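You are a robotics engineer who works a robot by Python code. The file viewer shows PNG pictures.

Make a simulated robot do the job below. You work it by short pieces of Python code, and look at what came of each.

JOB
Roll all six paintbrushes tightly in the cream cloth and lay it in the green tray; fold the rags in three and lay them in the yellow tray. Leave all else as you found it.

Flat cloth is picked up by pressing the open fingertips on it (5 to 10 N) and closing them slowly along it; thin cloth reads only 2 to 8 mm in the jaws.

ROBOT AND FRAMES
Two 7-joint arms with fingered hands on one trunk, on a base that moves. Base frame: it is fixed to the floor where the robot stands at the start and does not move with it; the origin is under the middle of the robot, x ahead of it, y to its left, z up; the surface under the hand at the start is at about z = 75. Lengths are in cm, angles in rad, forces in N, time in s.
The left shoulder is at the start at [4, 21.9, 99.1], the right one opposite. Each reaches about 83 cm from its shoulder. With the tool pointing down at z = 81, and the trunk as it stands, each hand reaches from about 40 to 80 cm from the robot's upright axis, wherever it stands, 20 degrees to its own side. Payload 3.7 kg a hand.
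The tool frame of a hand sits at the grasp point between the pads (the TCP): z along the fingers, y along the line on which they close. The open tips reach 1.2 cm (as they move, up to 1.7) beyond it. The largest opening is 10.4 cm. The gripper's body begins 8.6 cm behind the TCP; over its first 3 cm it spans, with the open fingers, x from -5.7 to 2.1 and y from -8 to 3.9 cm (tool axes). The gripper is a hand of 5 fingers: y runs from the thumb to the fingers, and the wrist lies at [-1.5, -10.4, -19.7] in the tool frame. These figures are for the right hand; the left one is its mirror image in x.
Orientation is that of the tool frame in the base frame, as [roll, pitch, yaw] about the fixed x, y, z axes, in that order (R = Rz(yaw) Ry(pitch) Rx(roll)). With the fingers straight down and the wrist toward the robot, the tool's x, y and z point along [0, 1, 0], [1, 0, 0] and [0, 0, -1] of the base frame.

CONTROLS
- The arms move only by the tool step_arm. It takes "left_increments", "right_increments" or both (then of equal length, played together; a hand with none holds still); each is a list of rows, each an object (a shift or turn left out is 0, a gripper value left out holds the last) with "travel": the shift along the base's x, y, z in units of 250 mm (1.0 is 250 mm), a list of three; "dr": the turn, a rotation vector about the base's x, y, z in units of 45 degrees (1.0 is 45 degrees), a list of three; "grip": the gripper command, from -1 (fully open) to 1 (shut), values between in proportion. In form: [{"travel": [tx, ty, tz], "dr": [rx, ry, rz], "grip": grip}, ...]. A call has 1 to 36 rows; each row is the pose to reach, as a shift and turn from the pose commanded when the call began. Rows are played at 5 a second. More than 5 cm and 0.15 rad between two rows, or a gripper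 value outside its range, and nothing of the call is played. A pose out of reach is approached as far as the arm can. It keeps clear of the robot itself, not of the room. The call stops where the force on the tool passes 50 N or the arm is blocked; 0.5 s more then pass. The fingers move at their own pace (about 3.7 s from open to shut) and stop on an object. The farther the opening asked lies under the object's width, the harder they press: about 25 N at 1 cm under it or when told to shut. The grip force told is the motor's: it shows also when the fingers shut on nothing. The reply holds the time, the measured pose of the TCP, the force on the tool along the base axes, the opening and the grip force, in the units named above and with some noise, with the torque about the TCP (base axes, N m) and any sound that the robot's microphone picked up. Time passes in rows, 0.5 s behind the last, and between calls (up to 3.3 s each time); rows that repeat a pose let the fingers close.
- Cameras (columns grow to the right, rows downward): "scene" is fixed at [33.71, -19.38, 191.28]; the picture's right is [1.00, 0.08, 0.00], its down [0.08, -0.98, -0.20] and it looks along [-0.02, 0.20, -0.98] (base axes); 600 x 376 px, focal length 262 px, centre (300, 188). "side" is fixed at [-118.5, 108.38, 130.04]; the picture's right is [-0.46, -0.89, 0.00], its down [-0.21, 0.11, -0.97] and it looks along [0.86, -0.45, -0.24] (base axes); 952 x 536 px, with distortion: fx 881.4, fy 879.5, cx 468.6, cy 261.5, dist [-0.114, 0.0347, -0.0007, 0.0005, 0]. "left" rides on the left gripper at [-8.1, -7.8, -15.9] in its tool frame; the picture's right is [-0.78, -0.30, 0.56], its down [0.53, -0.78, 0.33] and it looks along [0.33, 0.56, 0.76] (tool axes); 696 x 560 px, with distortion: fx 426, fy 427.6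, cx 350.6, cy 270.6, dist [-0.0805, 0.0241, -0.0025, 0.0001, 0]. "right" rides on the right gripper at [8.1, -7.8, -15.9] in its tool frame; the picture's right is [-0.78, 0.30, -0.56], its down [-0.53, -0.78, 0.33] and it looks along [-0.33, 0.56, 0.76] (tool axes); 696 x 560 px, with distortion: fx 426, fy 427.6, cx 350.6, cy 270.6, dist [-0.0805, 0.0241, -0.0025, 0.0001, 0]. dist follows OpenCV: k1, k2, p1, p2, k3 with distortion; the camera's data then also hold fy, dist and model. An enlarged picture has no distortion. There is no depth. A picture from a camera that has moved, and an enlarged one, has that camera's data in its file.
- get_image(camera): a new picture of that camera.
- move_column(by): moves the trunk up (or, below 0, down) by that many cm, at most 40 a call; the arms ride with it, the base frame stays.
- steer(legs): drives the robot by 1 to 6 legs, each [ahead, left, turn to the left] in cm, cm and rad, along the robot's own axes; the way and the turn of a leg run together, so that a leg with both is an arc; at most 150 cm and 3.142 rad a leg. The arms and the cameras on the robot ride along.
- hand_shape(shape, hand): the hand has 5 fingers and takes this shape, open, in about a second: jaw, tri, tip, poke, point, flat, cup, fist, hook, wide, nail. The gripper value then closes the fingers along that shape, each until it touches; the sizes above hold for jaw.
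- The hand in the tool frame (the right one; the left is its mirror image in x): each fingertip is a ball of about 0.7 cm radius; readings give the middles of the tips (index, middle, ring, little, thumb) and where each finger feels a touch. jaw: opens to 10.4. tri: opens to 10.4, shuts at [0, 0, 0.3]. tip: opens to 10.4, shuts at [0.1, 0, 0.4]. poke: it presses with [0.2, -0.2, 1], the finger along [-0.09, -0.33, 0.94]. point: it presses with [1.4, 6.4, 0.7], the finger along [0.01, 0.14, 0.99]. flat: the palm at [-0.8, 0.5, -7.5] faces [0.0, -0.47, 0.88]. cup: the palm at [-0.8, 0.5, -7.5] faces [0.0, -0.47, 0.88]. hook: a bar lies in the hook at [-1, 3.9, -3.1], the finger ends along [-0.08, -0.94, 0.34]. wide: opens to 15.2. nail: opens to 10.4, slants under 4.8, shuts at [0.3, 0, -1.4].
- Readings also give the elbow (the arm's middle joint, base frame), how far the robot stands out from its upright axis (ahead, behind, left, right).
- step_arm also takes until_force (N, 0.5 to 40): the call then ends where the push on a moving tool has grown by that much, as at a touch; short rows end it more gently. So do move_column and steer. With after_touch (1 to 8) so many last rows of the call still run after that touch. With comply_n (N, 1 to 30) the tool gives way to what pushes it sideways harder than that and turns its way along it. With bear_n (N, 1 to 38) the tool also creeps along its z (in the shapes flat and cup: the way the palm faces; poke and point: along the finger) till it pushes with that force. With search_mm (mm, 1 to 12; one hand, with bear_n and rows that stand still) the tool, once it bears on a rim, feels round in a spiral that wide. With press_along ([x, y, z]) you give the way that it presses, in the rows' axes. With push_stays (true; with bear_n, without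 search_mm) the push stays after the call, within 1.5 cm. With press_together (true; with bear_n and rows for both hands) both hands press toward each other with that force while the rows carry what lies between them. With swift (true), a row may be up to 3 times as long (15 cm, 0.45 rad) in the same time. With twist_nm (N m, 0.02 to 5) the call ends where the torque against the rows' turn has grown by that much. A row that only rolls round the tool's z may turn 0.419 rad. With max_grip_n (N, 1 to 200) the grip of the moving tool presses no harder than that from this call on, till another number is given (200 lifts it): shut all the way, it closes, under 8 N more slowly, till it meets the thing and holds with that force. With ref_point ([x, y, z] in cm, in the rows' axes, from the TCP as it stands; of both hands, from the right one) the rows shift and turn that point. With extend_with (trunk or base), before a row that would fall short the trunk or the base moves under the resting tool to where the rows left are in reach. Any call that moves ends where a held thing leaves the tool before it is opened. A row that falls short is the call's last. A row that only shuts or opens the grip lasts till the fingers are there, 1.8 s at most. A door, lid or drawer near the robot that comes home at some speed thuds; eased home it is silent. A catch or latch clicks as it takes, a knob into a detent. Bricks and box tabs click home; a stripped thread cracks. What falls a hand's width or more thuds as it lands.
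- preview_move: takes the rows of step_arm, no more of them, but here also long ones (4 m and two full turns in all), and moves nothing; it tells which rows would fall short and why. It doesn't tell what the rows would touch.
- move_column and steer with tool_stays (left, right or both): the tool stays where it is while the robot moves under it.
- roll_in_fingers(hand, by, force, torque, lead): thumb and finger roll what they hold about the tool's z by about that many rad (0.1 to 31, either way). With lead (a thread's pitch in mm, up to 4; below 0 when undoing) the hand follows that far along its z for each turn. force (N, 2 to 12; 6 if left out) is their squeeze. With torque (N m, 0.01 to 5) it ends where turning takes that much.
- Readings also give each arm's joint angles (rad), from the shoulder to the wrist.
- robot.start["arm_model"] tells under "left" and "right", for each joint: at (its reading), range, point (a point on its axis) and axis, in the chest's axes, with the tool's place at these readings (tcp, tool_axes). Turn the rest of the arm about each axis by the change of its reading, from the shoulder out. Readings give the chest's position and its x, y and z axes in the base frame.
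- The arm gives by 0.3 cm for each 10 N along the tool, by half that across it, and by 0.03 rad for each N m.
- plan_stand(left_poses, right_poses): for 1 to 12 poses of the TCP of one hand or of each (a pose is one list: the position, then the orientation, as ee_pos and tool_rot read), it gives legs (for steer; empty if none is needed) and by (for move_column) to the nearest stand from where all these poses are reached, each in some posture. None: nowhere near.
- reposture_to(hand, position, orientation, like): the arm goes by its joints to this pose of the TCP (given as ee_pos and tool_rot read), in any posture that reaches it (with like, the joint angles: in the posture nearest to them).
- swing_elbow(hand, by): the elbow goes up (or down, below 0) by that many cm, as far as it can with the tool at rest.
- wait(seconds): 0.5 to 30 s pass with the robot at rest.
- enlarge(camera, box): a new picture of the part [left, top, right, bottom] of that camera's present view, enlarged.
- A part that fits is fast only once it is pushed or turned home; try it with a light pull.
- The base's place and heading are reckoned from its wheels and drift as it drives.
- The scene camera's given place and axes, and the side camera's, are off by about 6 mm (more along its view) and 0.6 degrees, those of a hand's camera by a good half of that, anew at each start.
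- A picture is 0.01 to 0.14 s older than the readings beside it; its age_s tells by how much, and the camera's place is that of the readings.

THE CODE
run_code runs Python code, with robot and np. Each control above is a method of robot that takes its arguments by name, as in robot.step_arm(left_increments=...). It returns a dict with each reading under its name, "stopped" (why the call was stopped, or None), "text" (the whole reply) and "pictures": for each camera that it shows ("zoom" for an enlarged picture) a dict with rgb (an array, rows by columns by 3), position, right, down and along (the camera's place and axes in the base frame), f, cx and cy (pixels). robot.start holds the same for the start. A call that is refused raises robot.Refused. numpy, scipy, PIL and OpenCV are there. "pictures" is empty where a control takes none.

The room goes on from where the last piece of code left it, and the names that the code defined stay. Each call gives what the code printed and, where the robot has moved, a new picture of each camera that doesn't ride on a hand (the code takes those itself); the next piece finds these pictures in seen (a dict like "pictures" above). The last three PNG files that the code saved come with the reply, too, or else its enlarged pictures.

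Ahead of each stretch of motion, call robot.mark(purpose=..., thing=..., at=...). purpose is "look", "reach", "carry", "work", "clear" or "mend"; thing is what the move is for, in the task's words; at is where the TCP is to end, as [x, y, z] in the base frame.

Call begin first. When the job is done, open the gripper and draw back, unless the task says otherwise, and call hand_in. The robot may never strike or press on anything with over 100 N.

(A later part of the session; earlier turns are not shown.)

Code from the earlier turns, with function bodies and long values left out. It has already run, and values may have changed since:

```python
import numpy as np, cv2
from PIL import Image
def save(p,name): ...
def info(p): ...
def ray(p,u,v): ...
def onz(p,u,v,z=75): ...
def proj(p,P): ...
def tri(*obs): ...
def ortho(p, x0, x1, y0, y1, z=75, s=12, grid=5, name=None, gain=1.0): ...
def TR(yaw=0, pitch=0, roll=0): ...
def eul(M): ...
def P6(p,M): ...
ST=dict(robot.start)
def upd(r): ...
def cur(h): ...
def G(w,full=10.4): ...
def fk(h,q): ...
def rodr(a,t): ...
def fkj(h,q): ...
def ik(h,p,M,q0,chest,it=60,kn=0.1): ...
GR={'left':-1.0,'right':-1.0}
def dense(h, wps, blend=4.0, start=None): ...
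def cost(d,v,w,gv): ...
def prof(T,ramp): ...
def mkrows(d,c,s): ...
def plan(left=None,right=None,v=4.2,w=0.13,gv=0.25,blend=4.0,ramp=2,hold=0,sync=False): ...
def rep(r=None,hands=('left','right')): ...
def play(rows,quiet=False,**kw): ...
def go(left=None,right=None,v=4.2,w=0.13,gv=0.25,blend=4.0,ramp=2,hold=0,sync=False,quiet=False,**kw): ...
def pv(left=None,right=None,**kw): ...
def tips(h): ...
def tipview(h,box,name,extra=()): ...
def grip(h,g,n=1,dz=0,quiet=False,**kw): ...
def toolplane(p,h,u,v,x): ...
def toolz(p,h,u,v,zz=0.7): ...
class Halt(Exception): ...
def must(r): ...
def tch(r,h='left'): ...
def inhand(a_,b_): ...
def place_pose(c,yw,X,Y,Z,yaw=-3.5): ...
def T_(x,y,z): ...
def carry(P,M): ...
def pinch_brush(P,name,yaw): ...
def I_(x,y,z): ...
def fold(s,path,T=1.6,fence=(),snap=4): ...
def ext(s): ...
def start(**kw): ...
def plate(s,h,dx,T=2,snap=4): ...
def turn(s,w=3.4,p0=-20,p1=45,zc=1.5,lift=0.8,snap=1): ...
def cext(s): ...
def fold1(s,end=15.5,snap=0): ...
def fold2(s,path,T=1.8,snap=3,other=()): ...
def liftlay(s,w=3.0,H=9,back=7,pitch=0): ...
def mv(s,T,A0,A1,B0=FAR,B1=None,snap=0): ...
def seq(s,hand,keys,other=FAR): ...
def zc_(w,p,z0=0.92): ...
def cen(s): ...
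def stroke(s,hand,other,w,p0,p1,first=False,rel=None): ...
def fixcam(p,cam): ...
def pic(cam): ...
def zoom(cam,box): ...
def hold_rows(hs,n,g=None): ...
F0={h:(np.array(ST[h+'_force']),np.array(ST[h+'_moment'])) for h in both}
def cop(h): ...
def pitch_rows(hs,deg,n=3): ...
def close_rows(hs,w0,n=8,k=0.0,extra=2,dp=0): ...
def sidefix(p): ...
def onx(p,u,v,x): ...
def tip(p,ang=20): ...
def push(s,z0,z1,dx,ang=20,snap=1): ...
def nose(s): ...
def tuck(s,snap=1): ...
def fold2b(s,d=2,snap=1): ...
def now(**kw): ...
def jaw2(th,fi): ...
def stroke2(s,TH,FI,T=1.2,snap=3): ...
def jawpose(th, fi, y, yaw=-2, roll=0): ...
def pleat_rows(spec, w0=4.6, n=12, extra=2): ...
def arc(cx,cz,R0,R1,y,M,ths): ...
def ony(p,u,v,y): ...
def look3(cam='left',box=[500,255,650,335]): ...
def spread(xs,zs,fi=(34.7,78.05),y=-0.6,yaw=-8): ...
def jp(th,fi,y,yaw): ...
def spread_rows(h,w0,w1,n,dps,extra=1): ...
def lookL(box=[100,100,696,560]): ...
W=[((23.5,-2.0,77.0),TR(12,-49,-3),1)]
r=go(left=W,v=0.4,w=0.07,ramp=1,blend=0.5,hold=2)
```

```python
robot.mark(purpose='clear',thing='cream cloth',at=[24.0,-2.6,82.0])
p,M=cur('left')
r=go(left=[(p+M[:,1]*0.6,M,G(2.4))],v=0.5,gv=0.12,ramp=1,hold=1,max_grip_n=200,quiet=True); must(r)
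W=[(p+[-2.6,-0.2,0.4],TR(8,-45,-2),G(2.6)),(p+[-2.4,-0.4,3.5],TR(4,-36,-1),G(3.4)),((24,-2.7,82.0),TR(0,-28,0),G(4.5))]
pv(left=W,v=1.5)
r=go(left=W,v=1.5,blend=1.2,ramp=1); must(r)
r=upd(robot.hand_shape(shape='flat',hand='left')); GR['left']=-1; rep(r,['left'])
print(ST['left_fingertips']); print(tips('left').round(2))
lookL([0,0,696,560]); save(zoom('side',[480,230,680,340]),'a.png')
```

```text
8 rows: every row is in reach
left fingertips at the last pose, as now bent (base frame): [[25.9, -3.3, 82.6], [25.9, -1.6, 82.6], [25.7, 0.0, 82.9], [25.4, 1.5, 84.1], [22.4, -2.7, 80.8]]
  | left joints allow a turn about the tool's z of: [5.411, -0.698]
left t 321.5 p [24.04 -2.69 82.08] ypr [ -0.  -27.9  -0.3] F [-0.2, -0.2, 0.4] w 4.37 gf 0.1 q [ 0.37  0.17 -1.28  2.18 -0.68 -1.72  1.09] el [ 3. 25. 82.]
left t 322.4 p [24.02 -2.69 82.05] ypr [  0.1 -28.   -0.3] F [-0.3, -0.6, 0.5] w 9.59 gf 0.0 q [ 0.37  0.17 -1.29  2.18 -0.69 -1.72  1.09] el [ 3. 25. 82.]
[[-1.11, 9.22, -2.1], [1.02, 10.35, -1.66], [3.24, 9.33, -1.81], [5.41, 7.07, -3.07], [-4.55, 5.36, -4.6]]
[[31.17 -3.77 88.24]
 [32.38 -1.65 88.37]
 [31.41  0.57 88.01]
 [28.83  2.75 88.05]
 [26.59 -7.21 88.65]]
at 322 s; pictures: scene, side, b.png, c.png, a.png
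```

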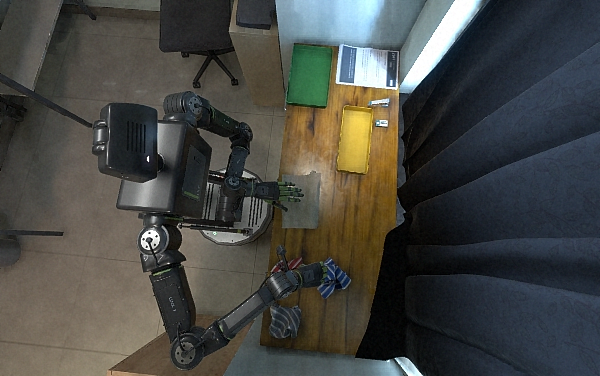

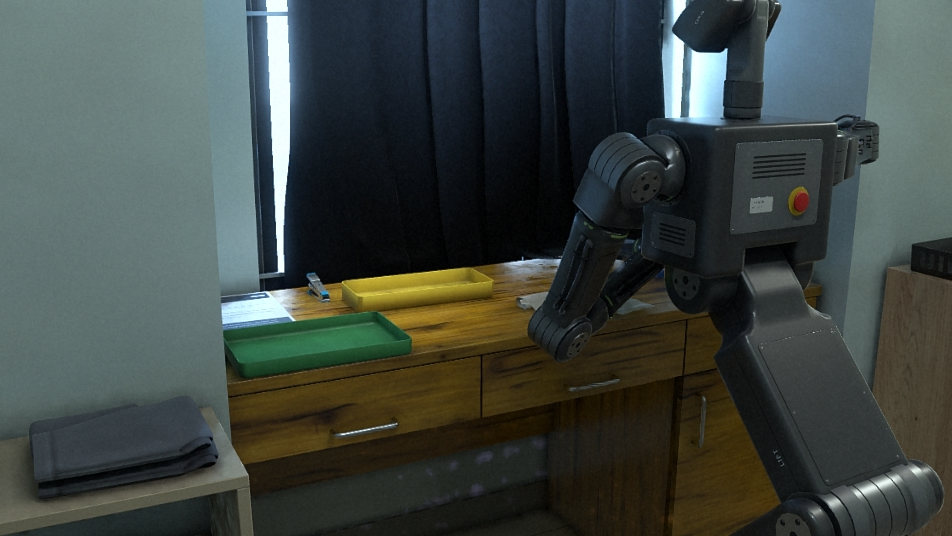

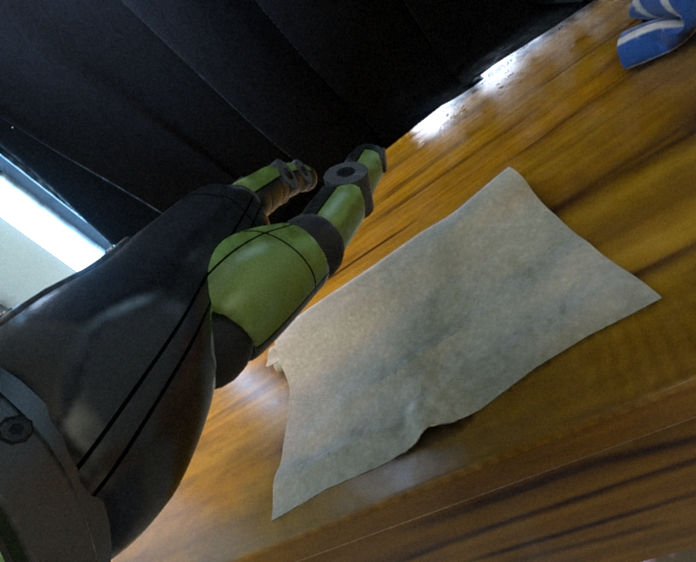

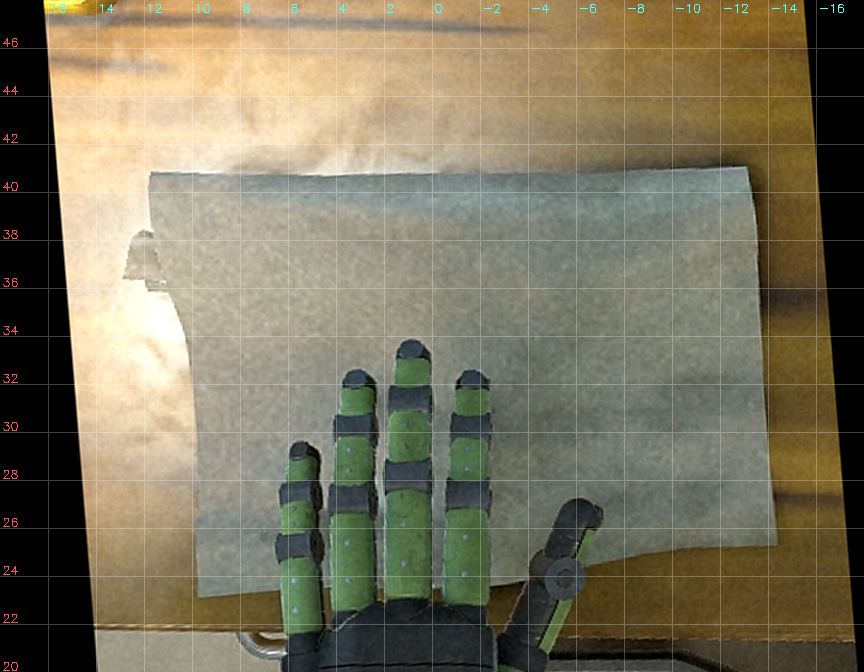

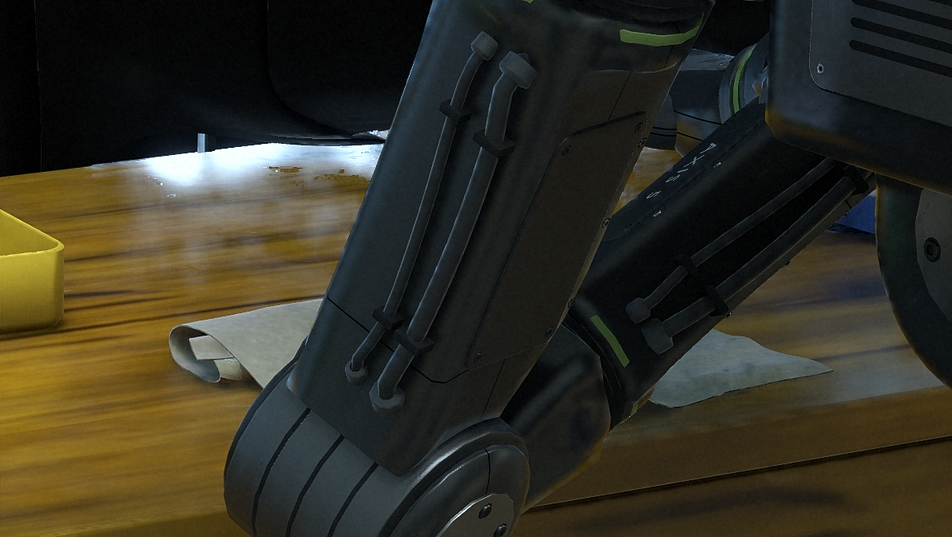

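```python
robot.mark(purpose='reach',thing='cream cloth (roll it up)',at=[31,-3.0,72.3])
MF=TR(0,-28,0)
pv(left=[((31,-3.0,74.2),MF,-1),((31,-3.0,72.2),MF,-1),((47,-3.5,71.2),MF,-1)])
r=go(left=[((30,-2.9,78),MF,-1),((31,-3.0,74.2),MF,-1)],v=2.2,blend=2,hold=1); must(r)
print(tips('left').round(2)); p,M=cur('left'); print('wrist',p+M@np.array([1.5,-10.4,-19.7]))
F0['left']=(np.array(ST['left_force']),np.array(ST['left_moment']))
lookL([0,0,696,560]); save(zoom('side',[480,230,700,380]),'a.png')
```

```text
9 rows: every row is in reach
left fingertips at the last pose, as now bent (base frame): [[54.2, -4.6, 77.4], [55.4, -2.5, 77.6], [54.3, -0.3, 77.2], [51.8, 1.9, 77.3], [49.6, -8.0, 77.6]]
  | left joints allow a turn about the tool's z of: [5.236, -0.698]
left t 324.5 p [30.98 -2.95 74.18] ypr [ -0.2 -27.8   0.4] F [-0.2, -0.5, 0.7] w 0.0 gf 0.1 q [ 0.4   0.2  -1.23  1.84 -0.62 -1.42  1.26] el [ 4. 26. 83.]
[[38.33 -4.17 80.91]
 [39.43 -1.94 80.89]
 [38.59  0.34 80.92]
 [35.95  2.42 81.  ]
 [33.73 -7.15 80.97]]
wrist [12.59 -1.53 86.76]
at 325 s; pictures: scene, side, b.png, c.png, a.png
```

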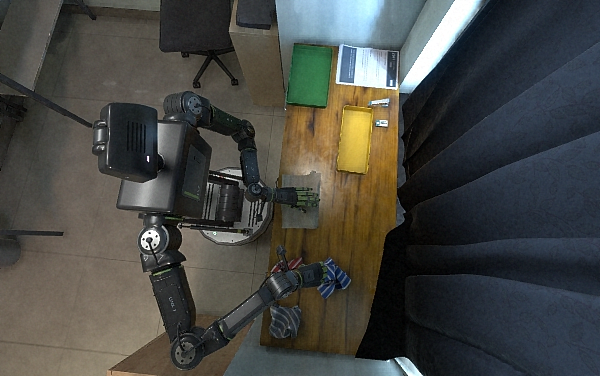

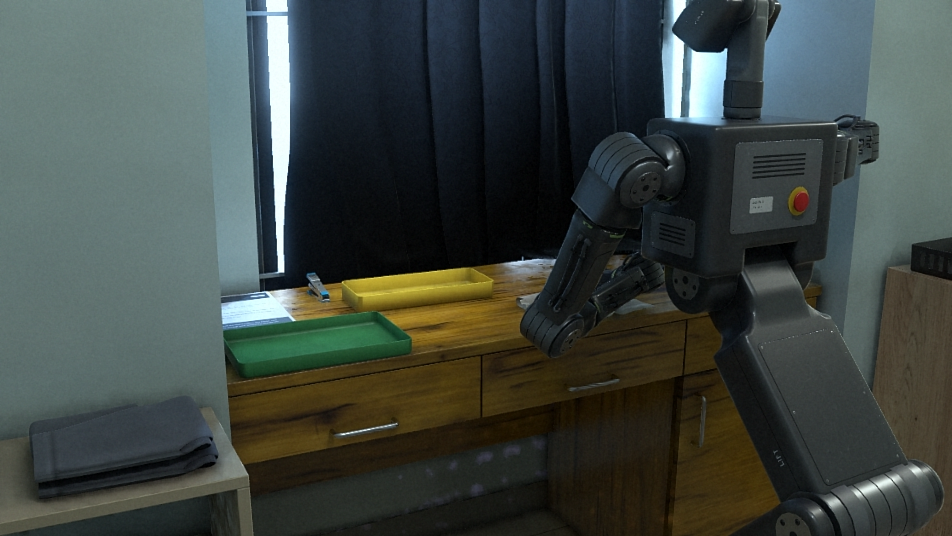

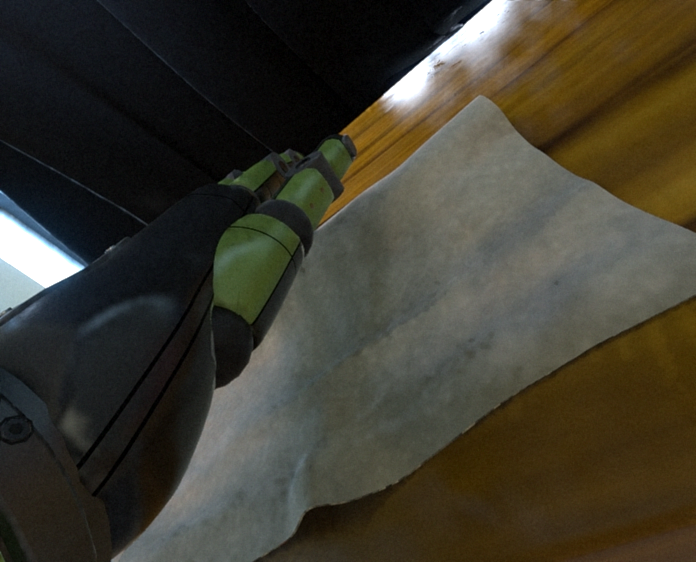

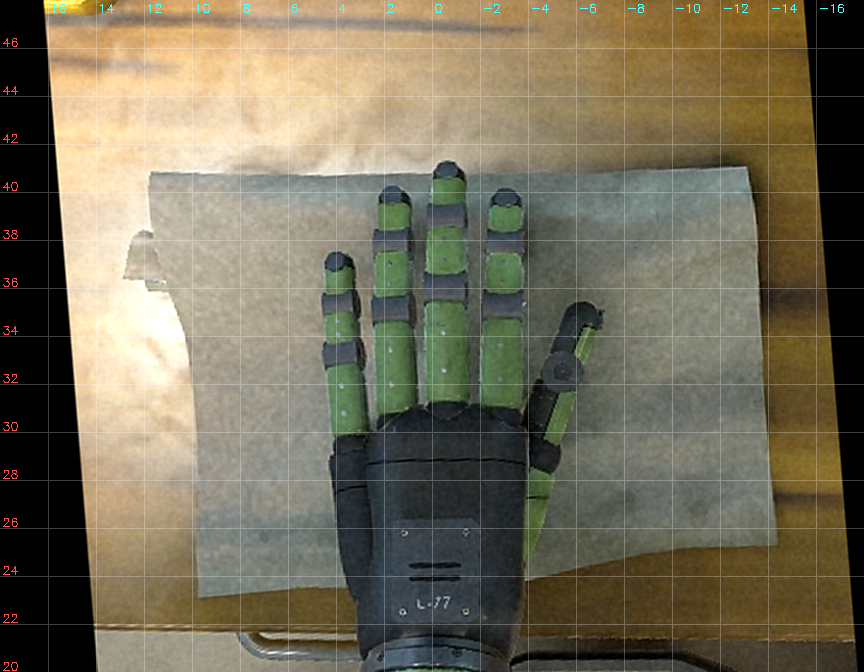

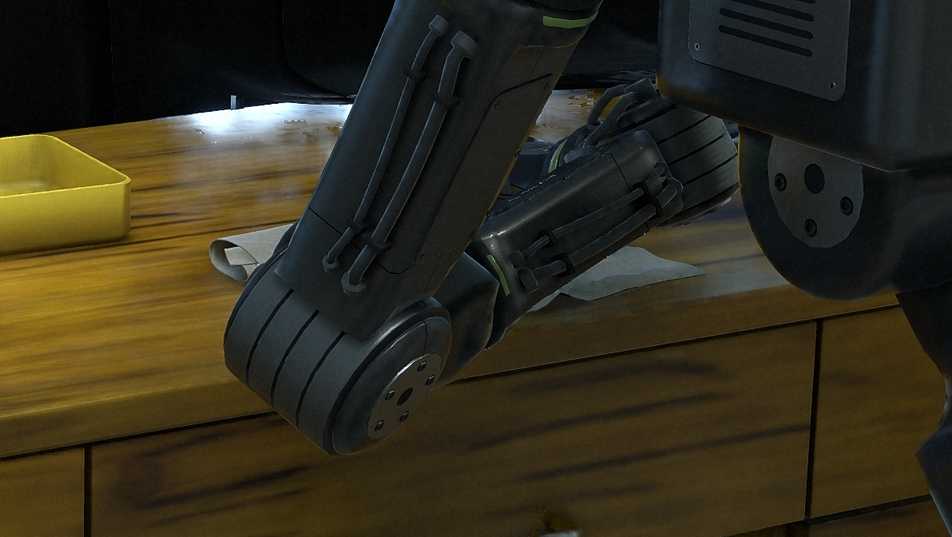

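```python
r=go(left=[((31,-3.0,72.4),MF,-1)],v=1.0,ramp=1,quiet=True); must(r)
r=go(left=[((31,-3.0,70.9),MF,-1)],v=0.2,ramp=1,until_force=2.0,hold=1)
print(tips('left').round(2)); tch(r); print(np.array(ST['left_force'])-F0['left'][0],np.array(ST['left_moment'])-F0['left'][1])
def lookS(x0=22,x1=52):
    p=zoom('scene',[270,165,360,235]); ortho(p,x0,x1,-18,18,z=76.3,s=24,grid=2,name='c.png',gain=1.5)
    pl=pic('left'); Image.fromarray(np.clip(np.asarray(pl['rgb']).astype(float)*1.4,0,255).astype(np.uint8)).save('b.png')
    s=zoom('side',[490,262,640,330]); Image.fromarray(np.clip(np.asarray(s['rgb']).astype(float)*1.6,0,255).astype(np.uint8)).save('a.png')
lookS()
```

```text
| left joints allow a turn about the tool's z of: [1.92, -0.698]
left t 327.8 p [30.94 -2.96 71.  ] ypr [ -0.  -27.8  -0.1] F [0.0, -0.5, 1.4] w 0.0 gf 0.0 q [ 0.37  0.2  -1.24  1.76 -0.67 -1.35  1.34] el [ 3. 26. 82.]
[[38.32 -4.13 77.75]
 [39.39 -1.91 77.71]
 [38.56  0.37 77.72]
 [35.91  2.45 77.78]
 [33.81 -7.07 77.84]]
  tips [[-1.17, 9.68, -2.52], [1.05, 10.6, -1.99], [3.33, 9.87, -2.39], [5.41, 7.56, -3.68], [-4.11, 5.73, -4.71]] touch None
[0.2 0.  0.7] [ 0.   -0.07 -0.01]
at 328 s; pictures: scene, side, c.png, b.png, a.png
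```

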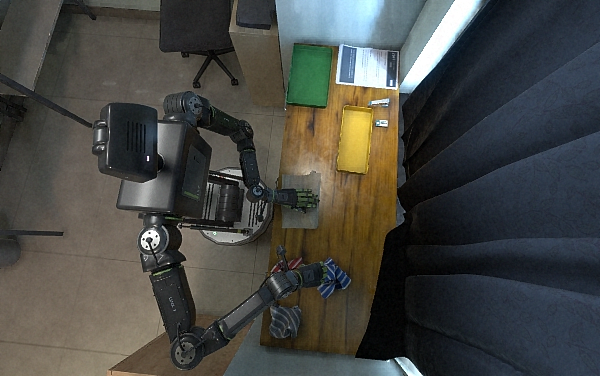

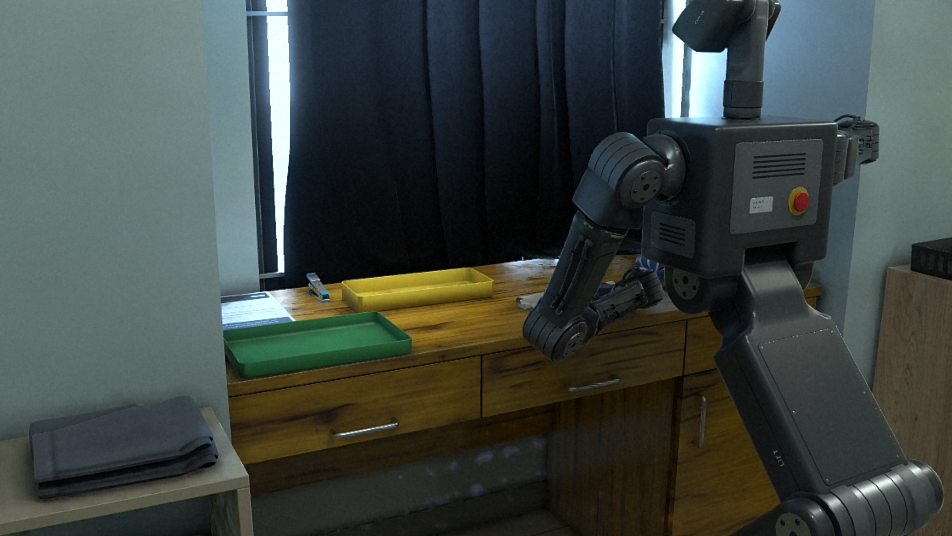

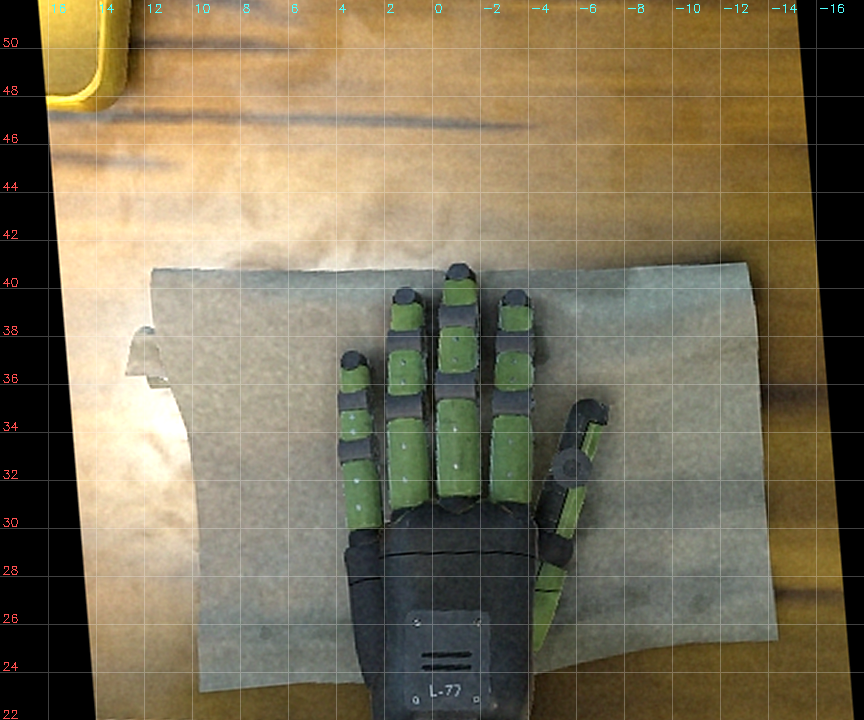

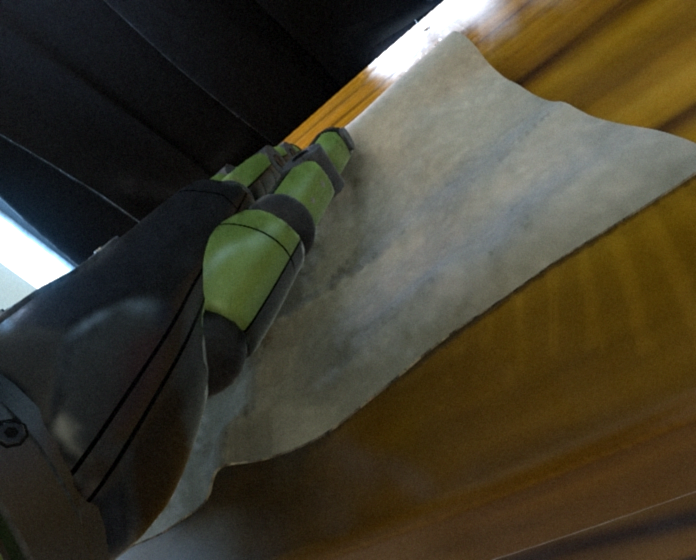

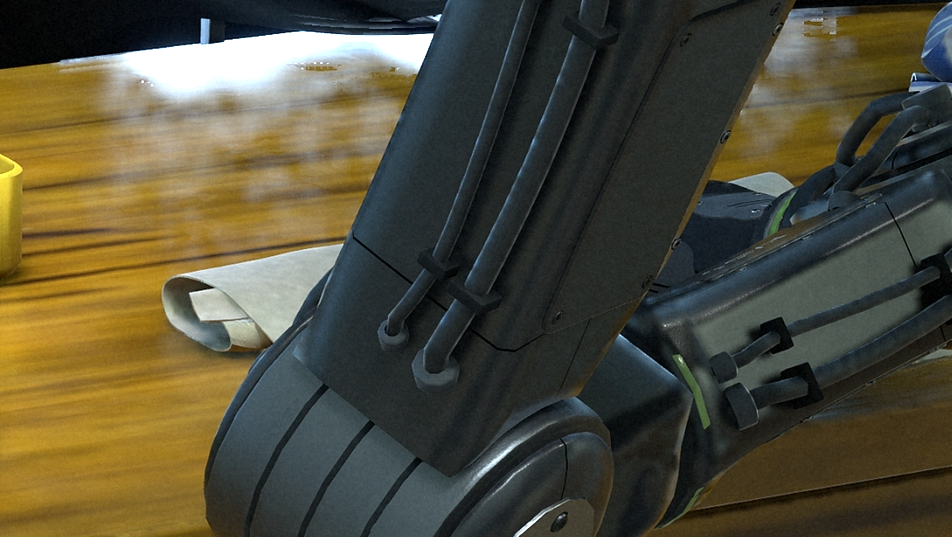

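```python
MF=TR(0,-25,0)
pc=np.array([27.9,-3.0,71.2])
r=go(left=[((30.6,-3.0,71.9),TR(0,-27,0),-1),((28.0,-3.0,72.0),MF,-1),(pc,MF,-1)],v=0.9,ramp=1,blend=0.6,hold=1,quiet=True); must(r)
print(tips('left').round(2),ST['left_force'])
robot.mark(purpose='work',thing='cream cloth (roll it up)',at=[35.9,-3.2,71.3])
r=go(left=[(pc+[0,0,-0.9],MF,-1)],v=0.15,ramp=1,until_force=1.8,hold=1)
print(tips('left').round(2)); tch(r); print(np.array(ST['left_force'])-F0['left'][0],np.array(ST['left_moment'])-F0['left'][1])
lookS()
```

```text
[[35.6  -4.18 77.35]
 [36.76 -1.9  77.48]
 [35.85  0.33 77.48]
 [33.21  2.41 77.68]
 [31.12 -7.11 77.84]] [-0.7, -0.4, 1.2]
STOPPED: stopped in row 5 (left hand): the force on the tool changed by as much as was asked; the commanded pose now lies on the row's line, as far along as the tool got
  | left joints allow a turn about the tool's z of: [2.094, -0.698]
  | stopped in row 5 (left hand): the force on the tool changed by as much as was asked; the commanded pose now lies on the row's line, as far along as the tool got
left t 331.1 p [27.92 -3.02 70.92] ypr [ -0.  -25.4   0.2] F [-0.8, -0.5, 2.5] w 0.0 gf 0.0 q [ 0.33  0.21 -1.26  1.83 -0.66 -1.41  1.31] el [ 2. 27. 82.]
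[[35.57 -4.21 77.17]
 [36.61 -1.93 77.31]
 [35.8   0.3  77.32]
 [33.16  2.38 77.5 ]
 [31.08 -7.15 77.62]]
  tips [[-1.18, 9.59, -2.37], [1.1, 10.59, -2.04], [3.33, 9.87, -2.39], [5.41, 7.56, -3.68], [-4.11, 5.73, -4.71]] touch None
[-0.6  0.   1.8] [ 0.01 -0.21 -0.02]
at 331 s; pictures: scene, side, c.png, b.png, a.png
```

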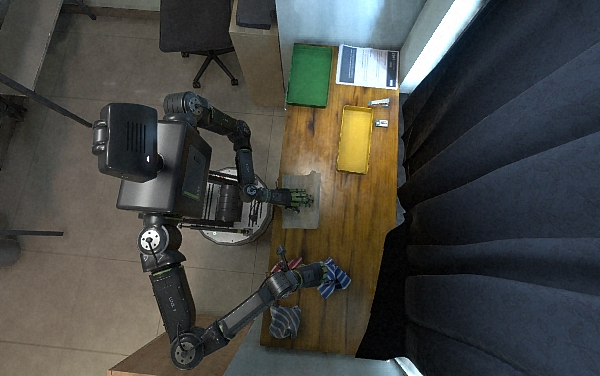

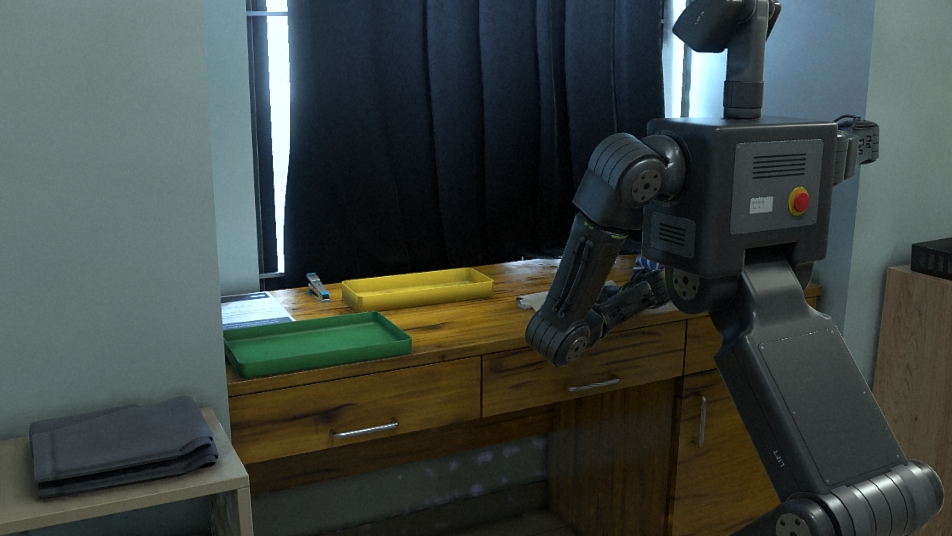

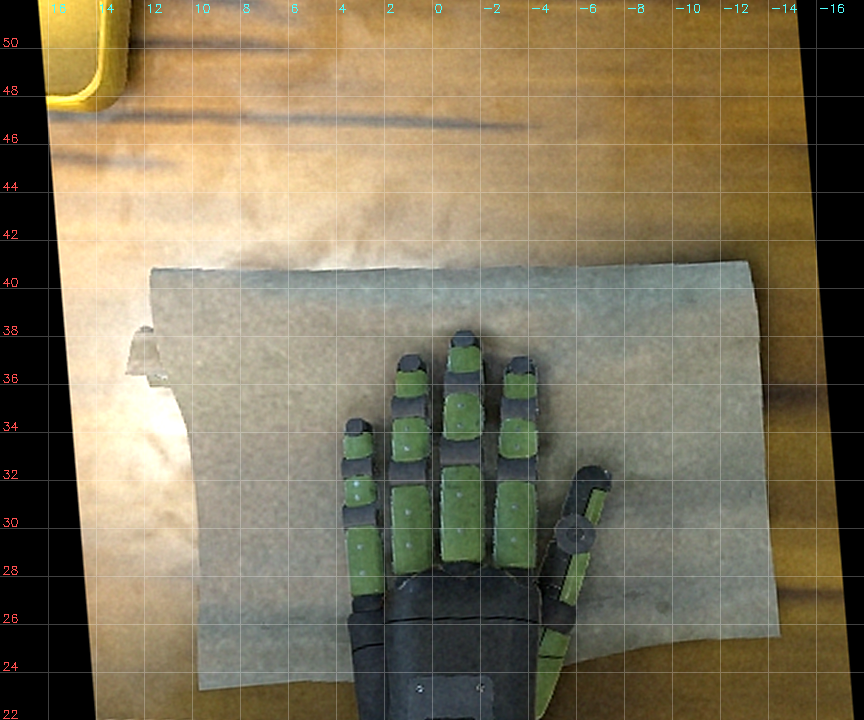

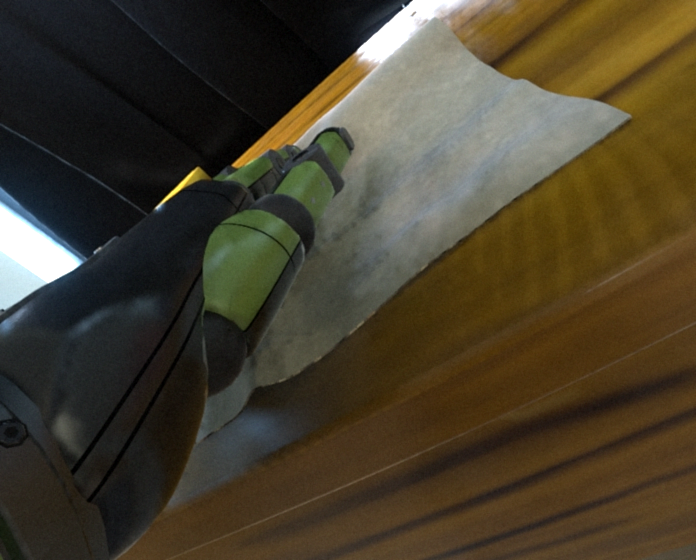

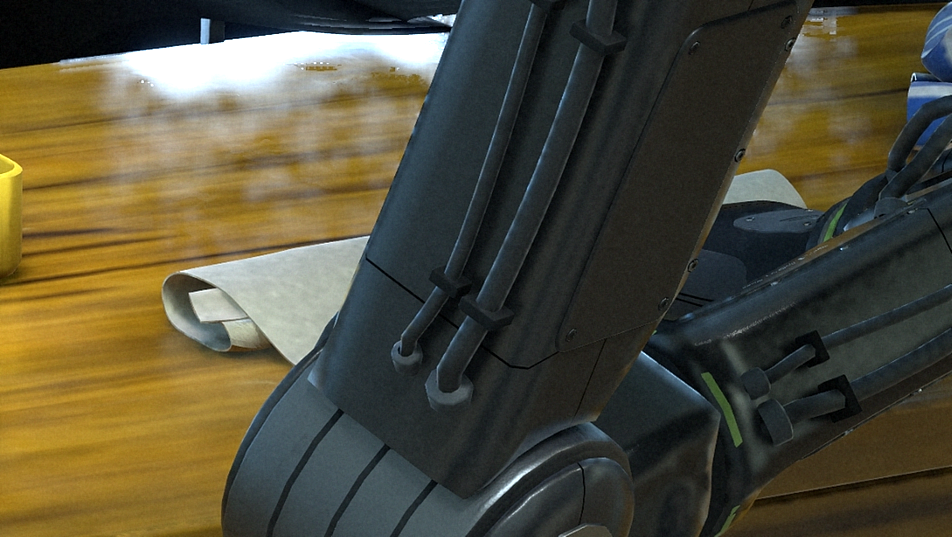

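```python
def roll_rows(h,d,dz=0,dy=0,step=0.6,dp=0,g=None):
    n=int(np.ceil(abs(d)/step)); fs=[0.25/n]+[(i+0.0)/n for i in range(1,n)]+[(n-0.25)/n,1.0,1.0]
    p,M=cur(h)
    return {h+'_increments':[{'travel':[d*f/25,dy*f/25,dz*f/25],'dr':(M[:,0]*np.radians(dp)*f/(np.pi/4)).tolist(),'grip':GR[h] if g is None else g} for f in fs]}
r=play(roll_rows('left',6.0,dz=0.35,dy=-0.2),bear_n=2.5,press_along=[0,0,-1]); must(r)
print(tips('left').round(2)); tch(r); print(np.array(ST['left_force'])-F0['left'][0],np.array(ST['left_moment'])-F0['left'][1])
lookS()
```

```text
| left joints allow a turn about the tool's z of: [1.745, -0.698]
left t 334.1 p [33.95 -3.19 70.95] ypr [ -0.  -25.4   0.1] F [-0.8, -0.5, 1.6] w 0.0 gf 0.1 q [ 0.42  0.17 -1.18  1.68 -0.57 -1.3   1.28] el [ 4. 25. 83.]
[[41.59 -4.37 77.21]
 [42.68 -2.17 77.23]
 [41.84  0.14 77.35]
 [39.2   2.21 77.52]
 [37.1  -7.31 77.66]]
  tips [[-1.18, 9.59, -2.37], [1.02, 10.58, -1.92], [3.33, 9.87, -2.39], [5.41, 7.56, -3.68], [-4.11, 5.73, -4.71]] touch None
[-0.6  0.   0.9] [ 0.01 -0.15  0.01]
at 334 s; pictures: scene, side, c.png, b.png, a.png
```

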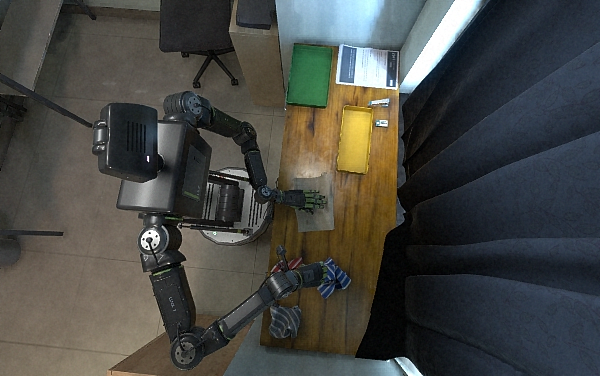

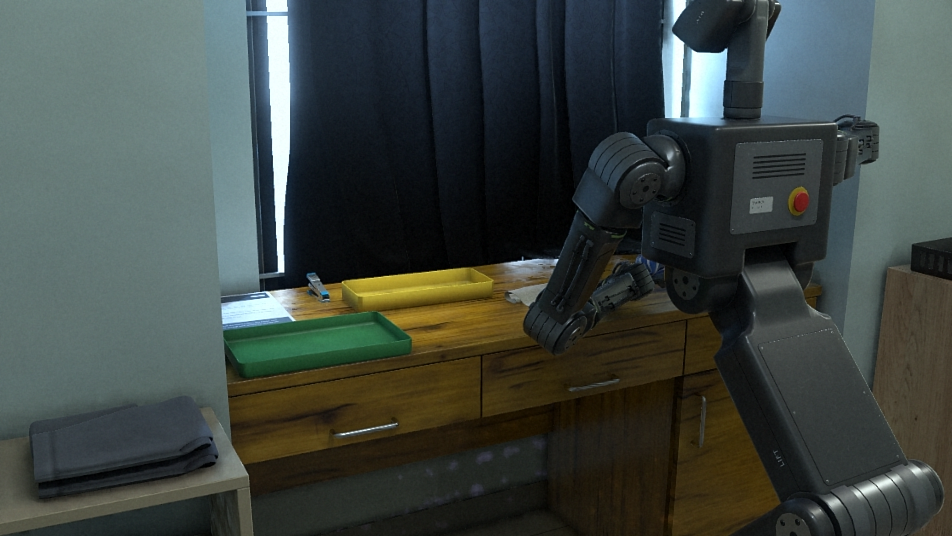

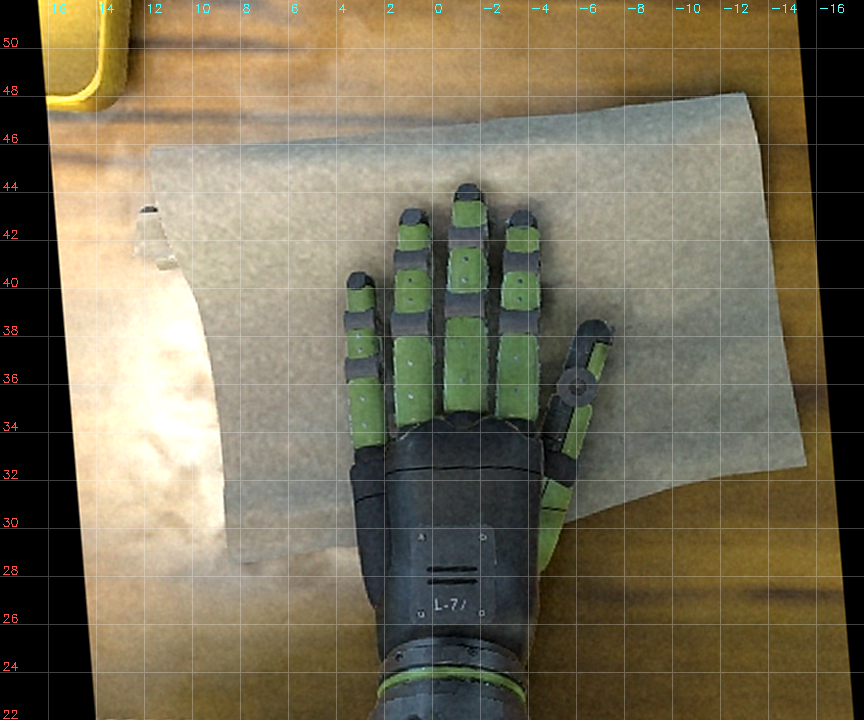

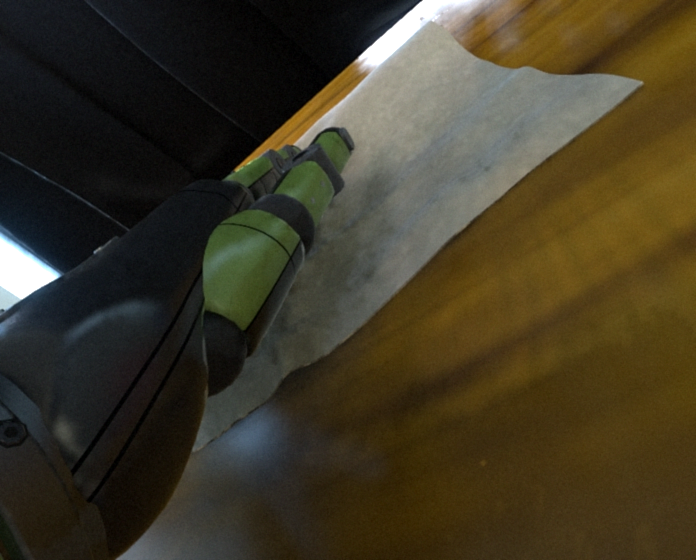

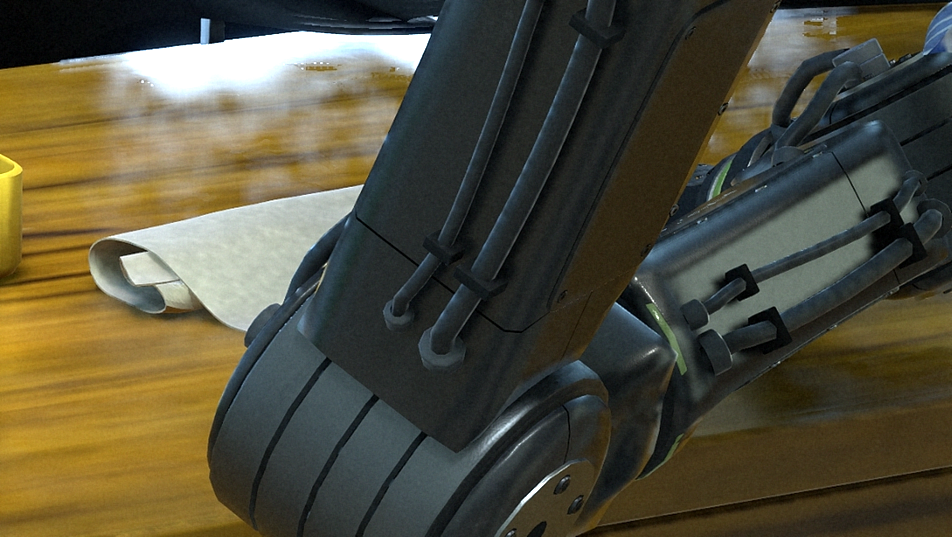

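```python
robot.mark(purpose='reach',thing='cream cloth (roll it up)',at=[43.5,-2.0,76.5])
r=go(left=[((35.5,-3.0,75.0),TR(1,-23,0),-1),((42.5,-2.1,82.0),TR(5,-10,0),-1)],v=3,blend=2,ramp=1,quiet=True); must(r)
r=upd(robot.hand_shape(shape='jaw',hand='left')); GR['left']=-1
pa,Ma,ga=jp((39.6,75.85),(47.4,76.5),-2.0,5)
print(pa,ga)
r=go(left=[(pa+[0,0,2.8],Ma,ga)],v=1.0,gv=0.2,ramp=1,hold=1); must(r)
F0['left']=(np.array(ST['left_force']),np.array(ST['left_moment']))
print(tips('left').round(2))
def lookS(x0=26,x1=56):
    p=zoom('scene',[275,165,365,235]); ortho(p,x0,x1,-18,18,z=76.3,s=24,grid=2,name='c.png',gain=1.5)
    pl=zoom('left',[100,100,696,560]); Image.fromarray(np.clip(np.asarray(pl['rgb']).astype(float)*1.4,0,255).astype(np.uint8)).save('b.png')
    s=zoom('side',[490,258,640,326]); Image.fromarray(np.clip(np.asarray(s['rgb']).astype(float)*1.6,0,255).astype(np.uint8)).save('a.png')
lookS()
```

```text
[43.47 -2.   76.53] -0.22635316850288256
  | left joints allow a turn about the tool's z of: [2.094, -0.873]
left t 338.5 p [43.46 -2.05 79.36] ypr [ 5.1 -4.7 -0.1] F [-0.3, -0.4, 0.3] w 6.08 gf 0.3 q [ 0.75 -0.01 -0.84  1.45 -0.02 -1.52  0.91] el [14. 20. 89.]
[[47.13 -2.4  79.33]
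 [47.25 -0.61 79.3 ]
 [47.19  1.02 79.69]
 [47.21  2.56 80.88]
 [39.94 -2.38 78.79]]
at 339 s; pictures: scene, side, c.png, b.png, a.png
```

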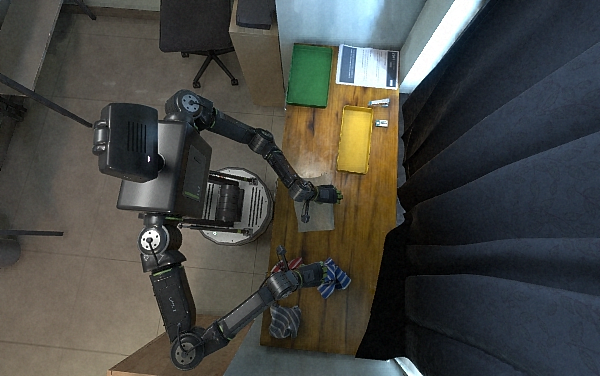

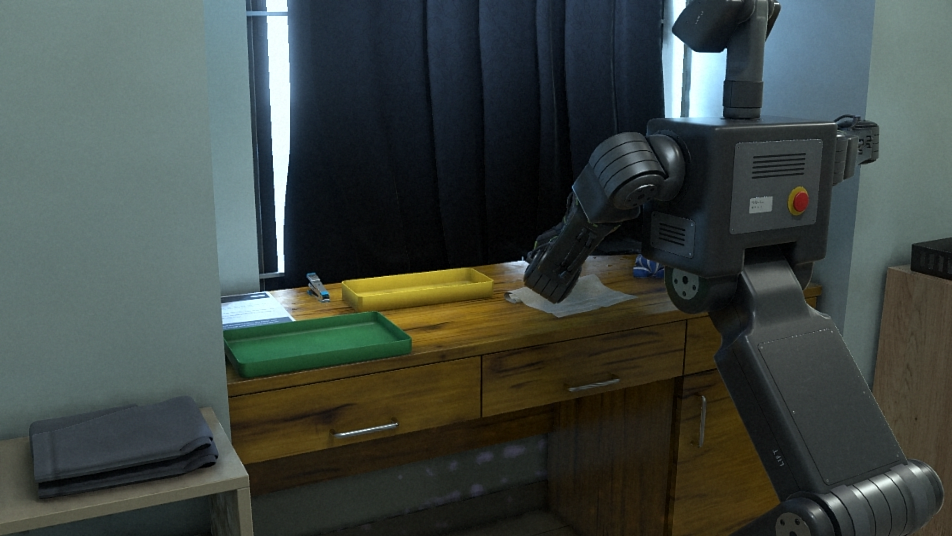

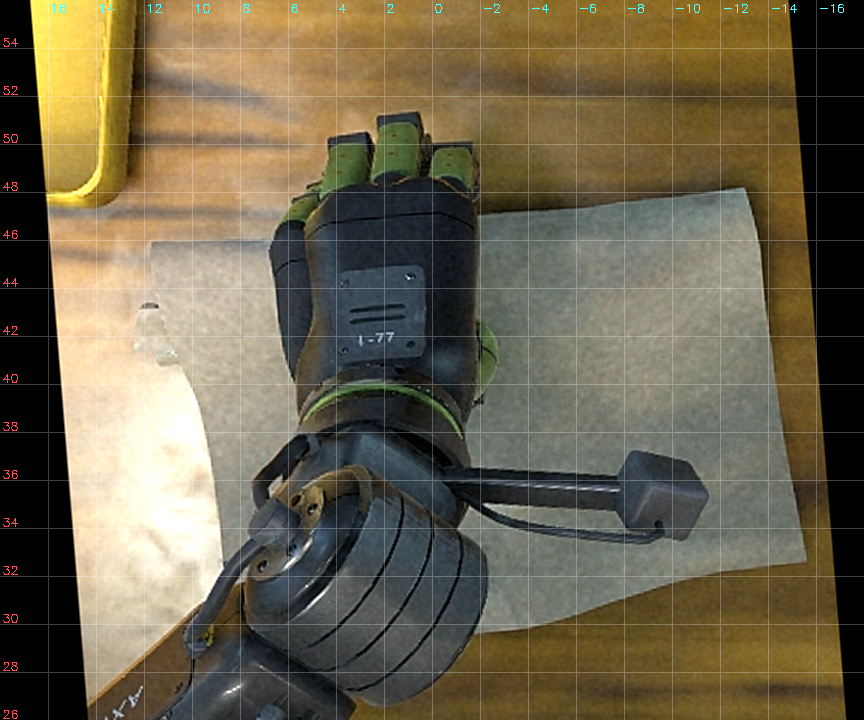

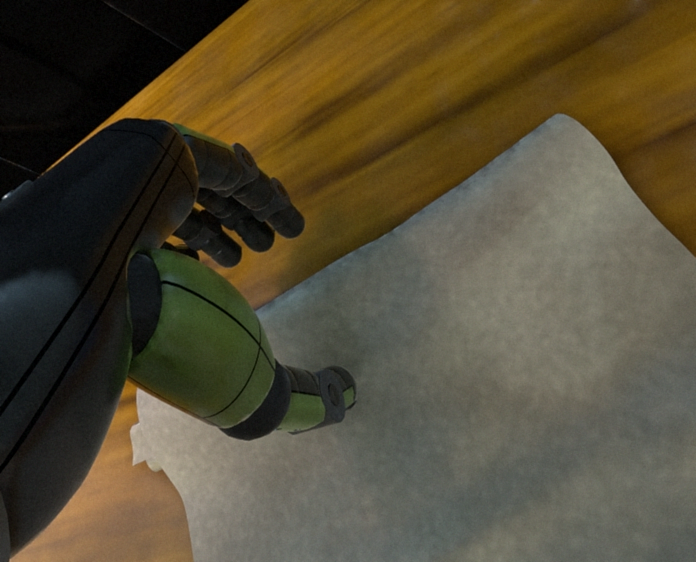

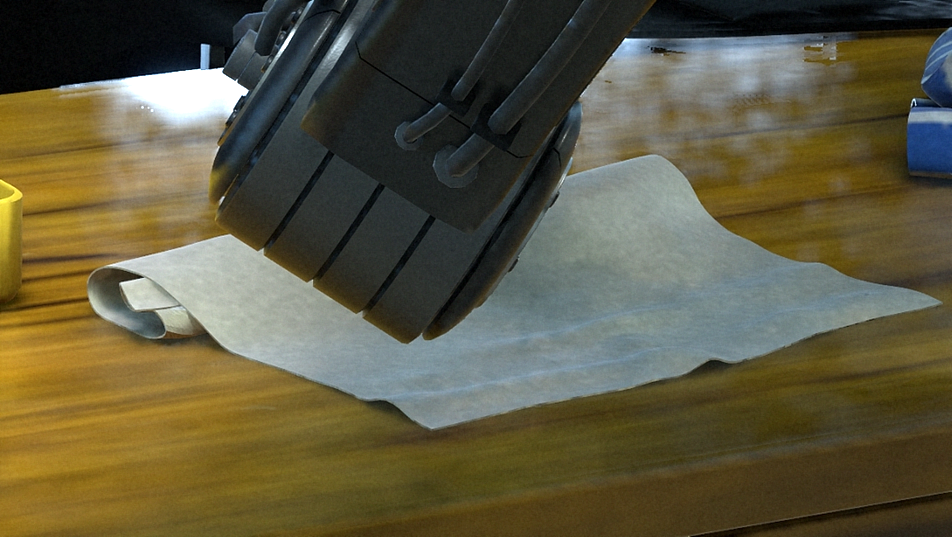

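```python
pa,Ma,ga=jp((39.85,75.85),(47.35,76.45),-2.0,5)
r=go(left=[(pa,Ma,ga)],v=0.8,ramp=1,hold=1,quiet=True); must(r); print(ST['left_force'])
robot.mark(purpose='work',thing='cream cloth (roll it up)',at=[43.6,-2.0,76.5])
rows={'left_increments':[{'travel':[0,0,0],'dr':[0,0,0],'grip':G(w)} for w in (5.6,5.2,4.8,4.4,4.0,3.6,3.2,2.6,2,1.5,1.5)]}
r=play(rows,max_grip_n=9); must(r)
print(tips('left').round(2)); tch(r); lookS()
```

```text
[-0.2, -0.2, 0.6]
  | left joints allow a turn about the tool's z of: [2.094, -0.698]
left t 342.9 p [43.6  -1.97 76.58] ypr [ 5.1 -4.7  0. ] F [-0.6, -0.5, 3.1] w 4.01 gf 5.6 q [ 0.72 -0.01 -0.85  1.4  -0.05 -1.44  0.93] el [13. 20. 88.]
[[46.4  -2.33 76.37]
 [46.34 -0.65 76.37]
 [45.74  1.06 76.68]
 [45.64  2.53 77.93]
 [40.92 -2.27 76.02]]
  tips [[-0.61, 2.73, 0.43], [1.07, 2.82, 0.44], [2.83, 2.4, 0.1], [4.3, 2.53, -1.15], [-0.06, -2.73, 0.34]] touch [[-0.58, 2.14, 0.77], None, None, None, None]
at 343 s; pictures: scene, side, c.png, b.png, a.png
```

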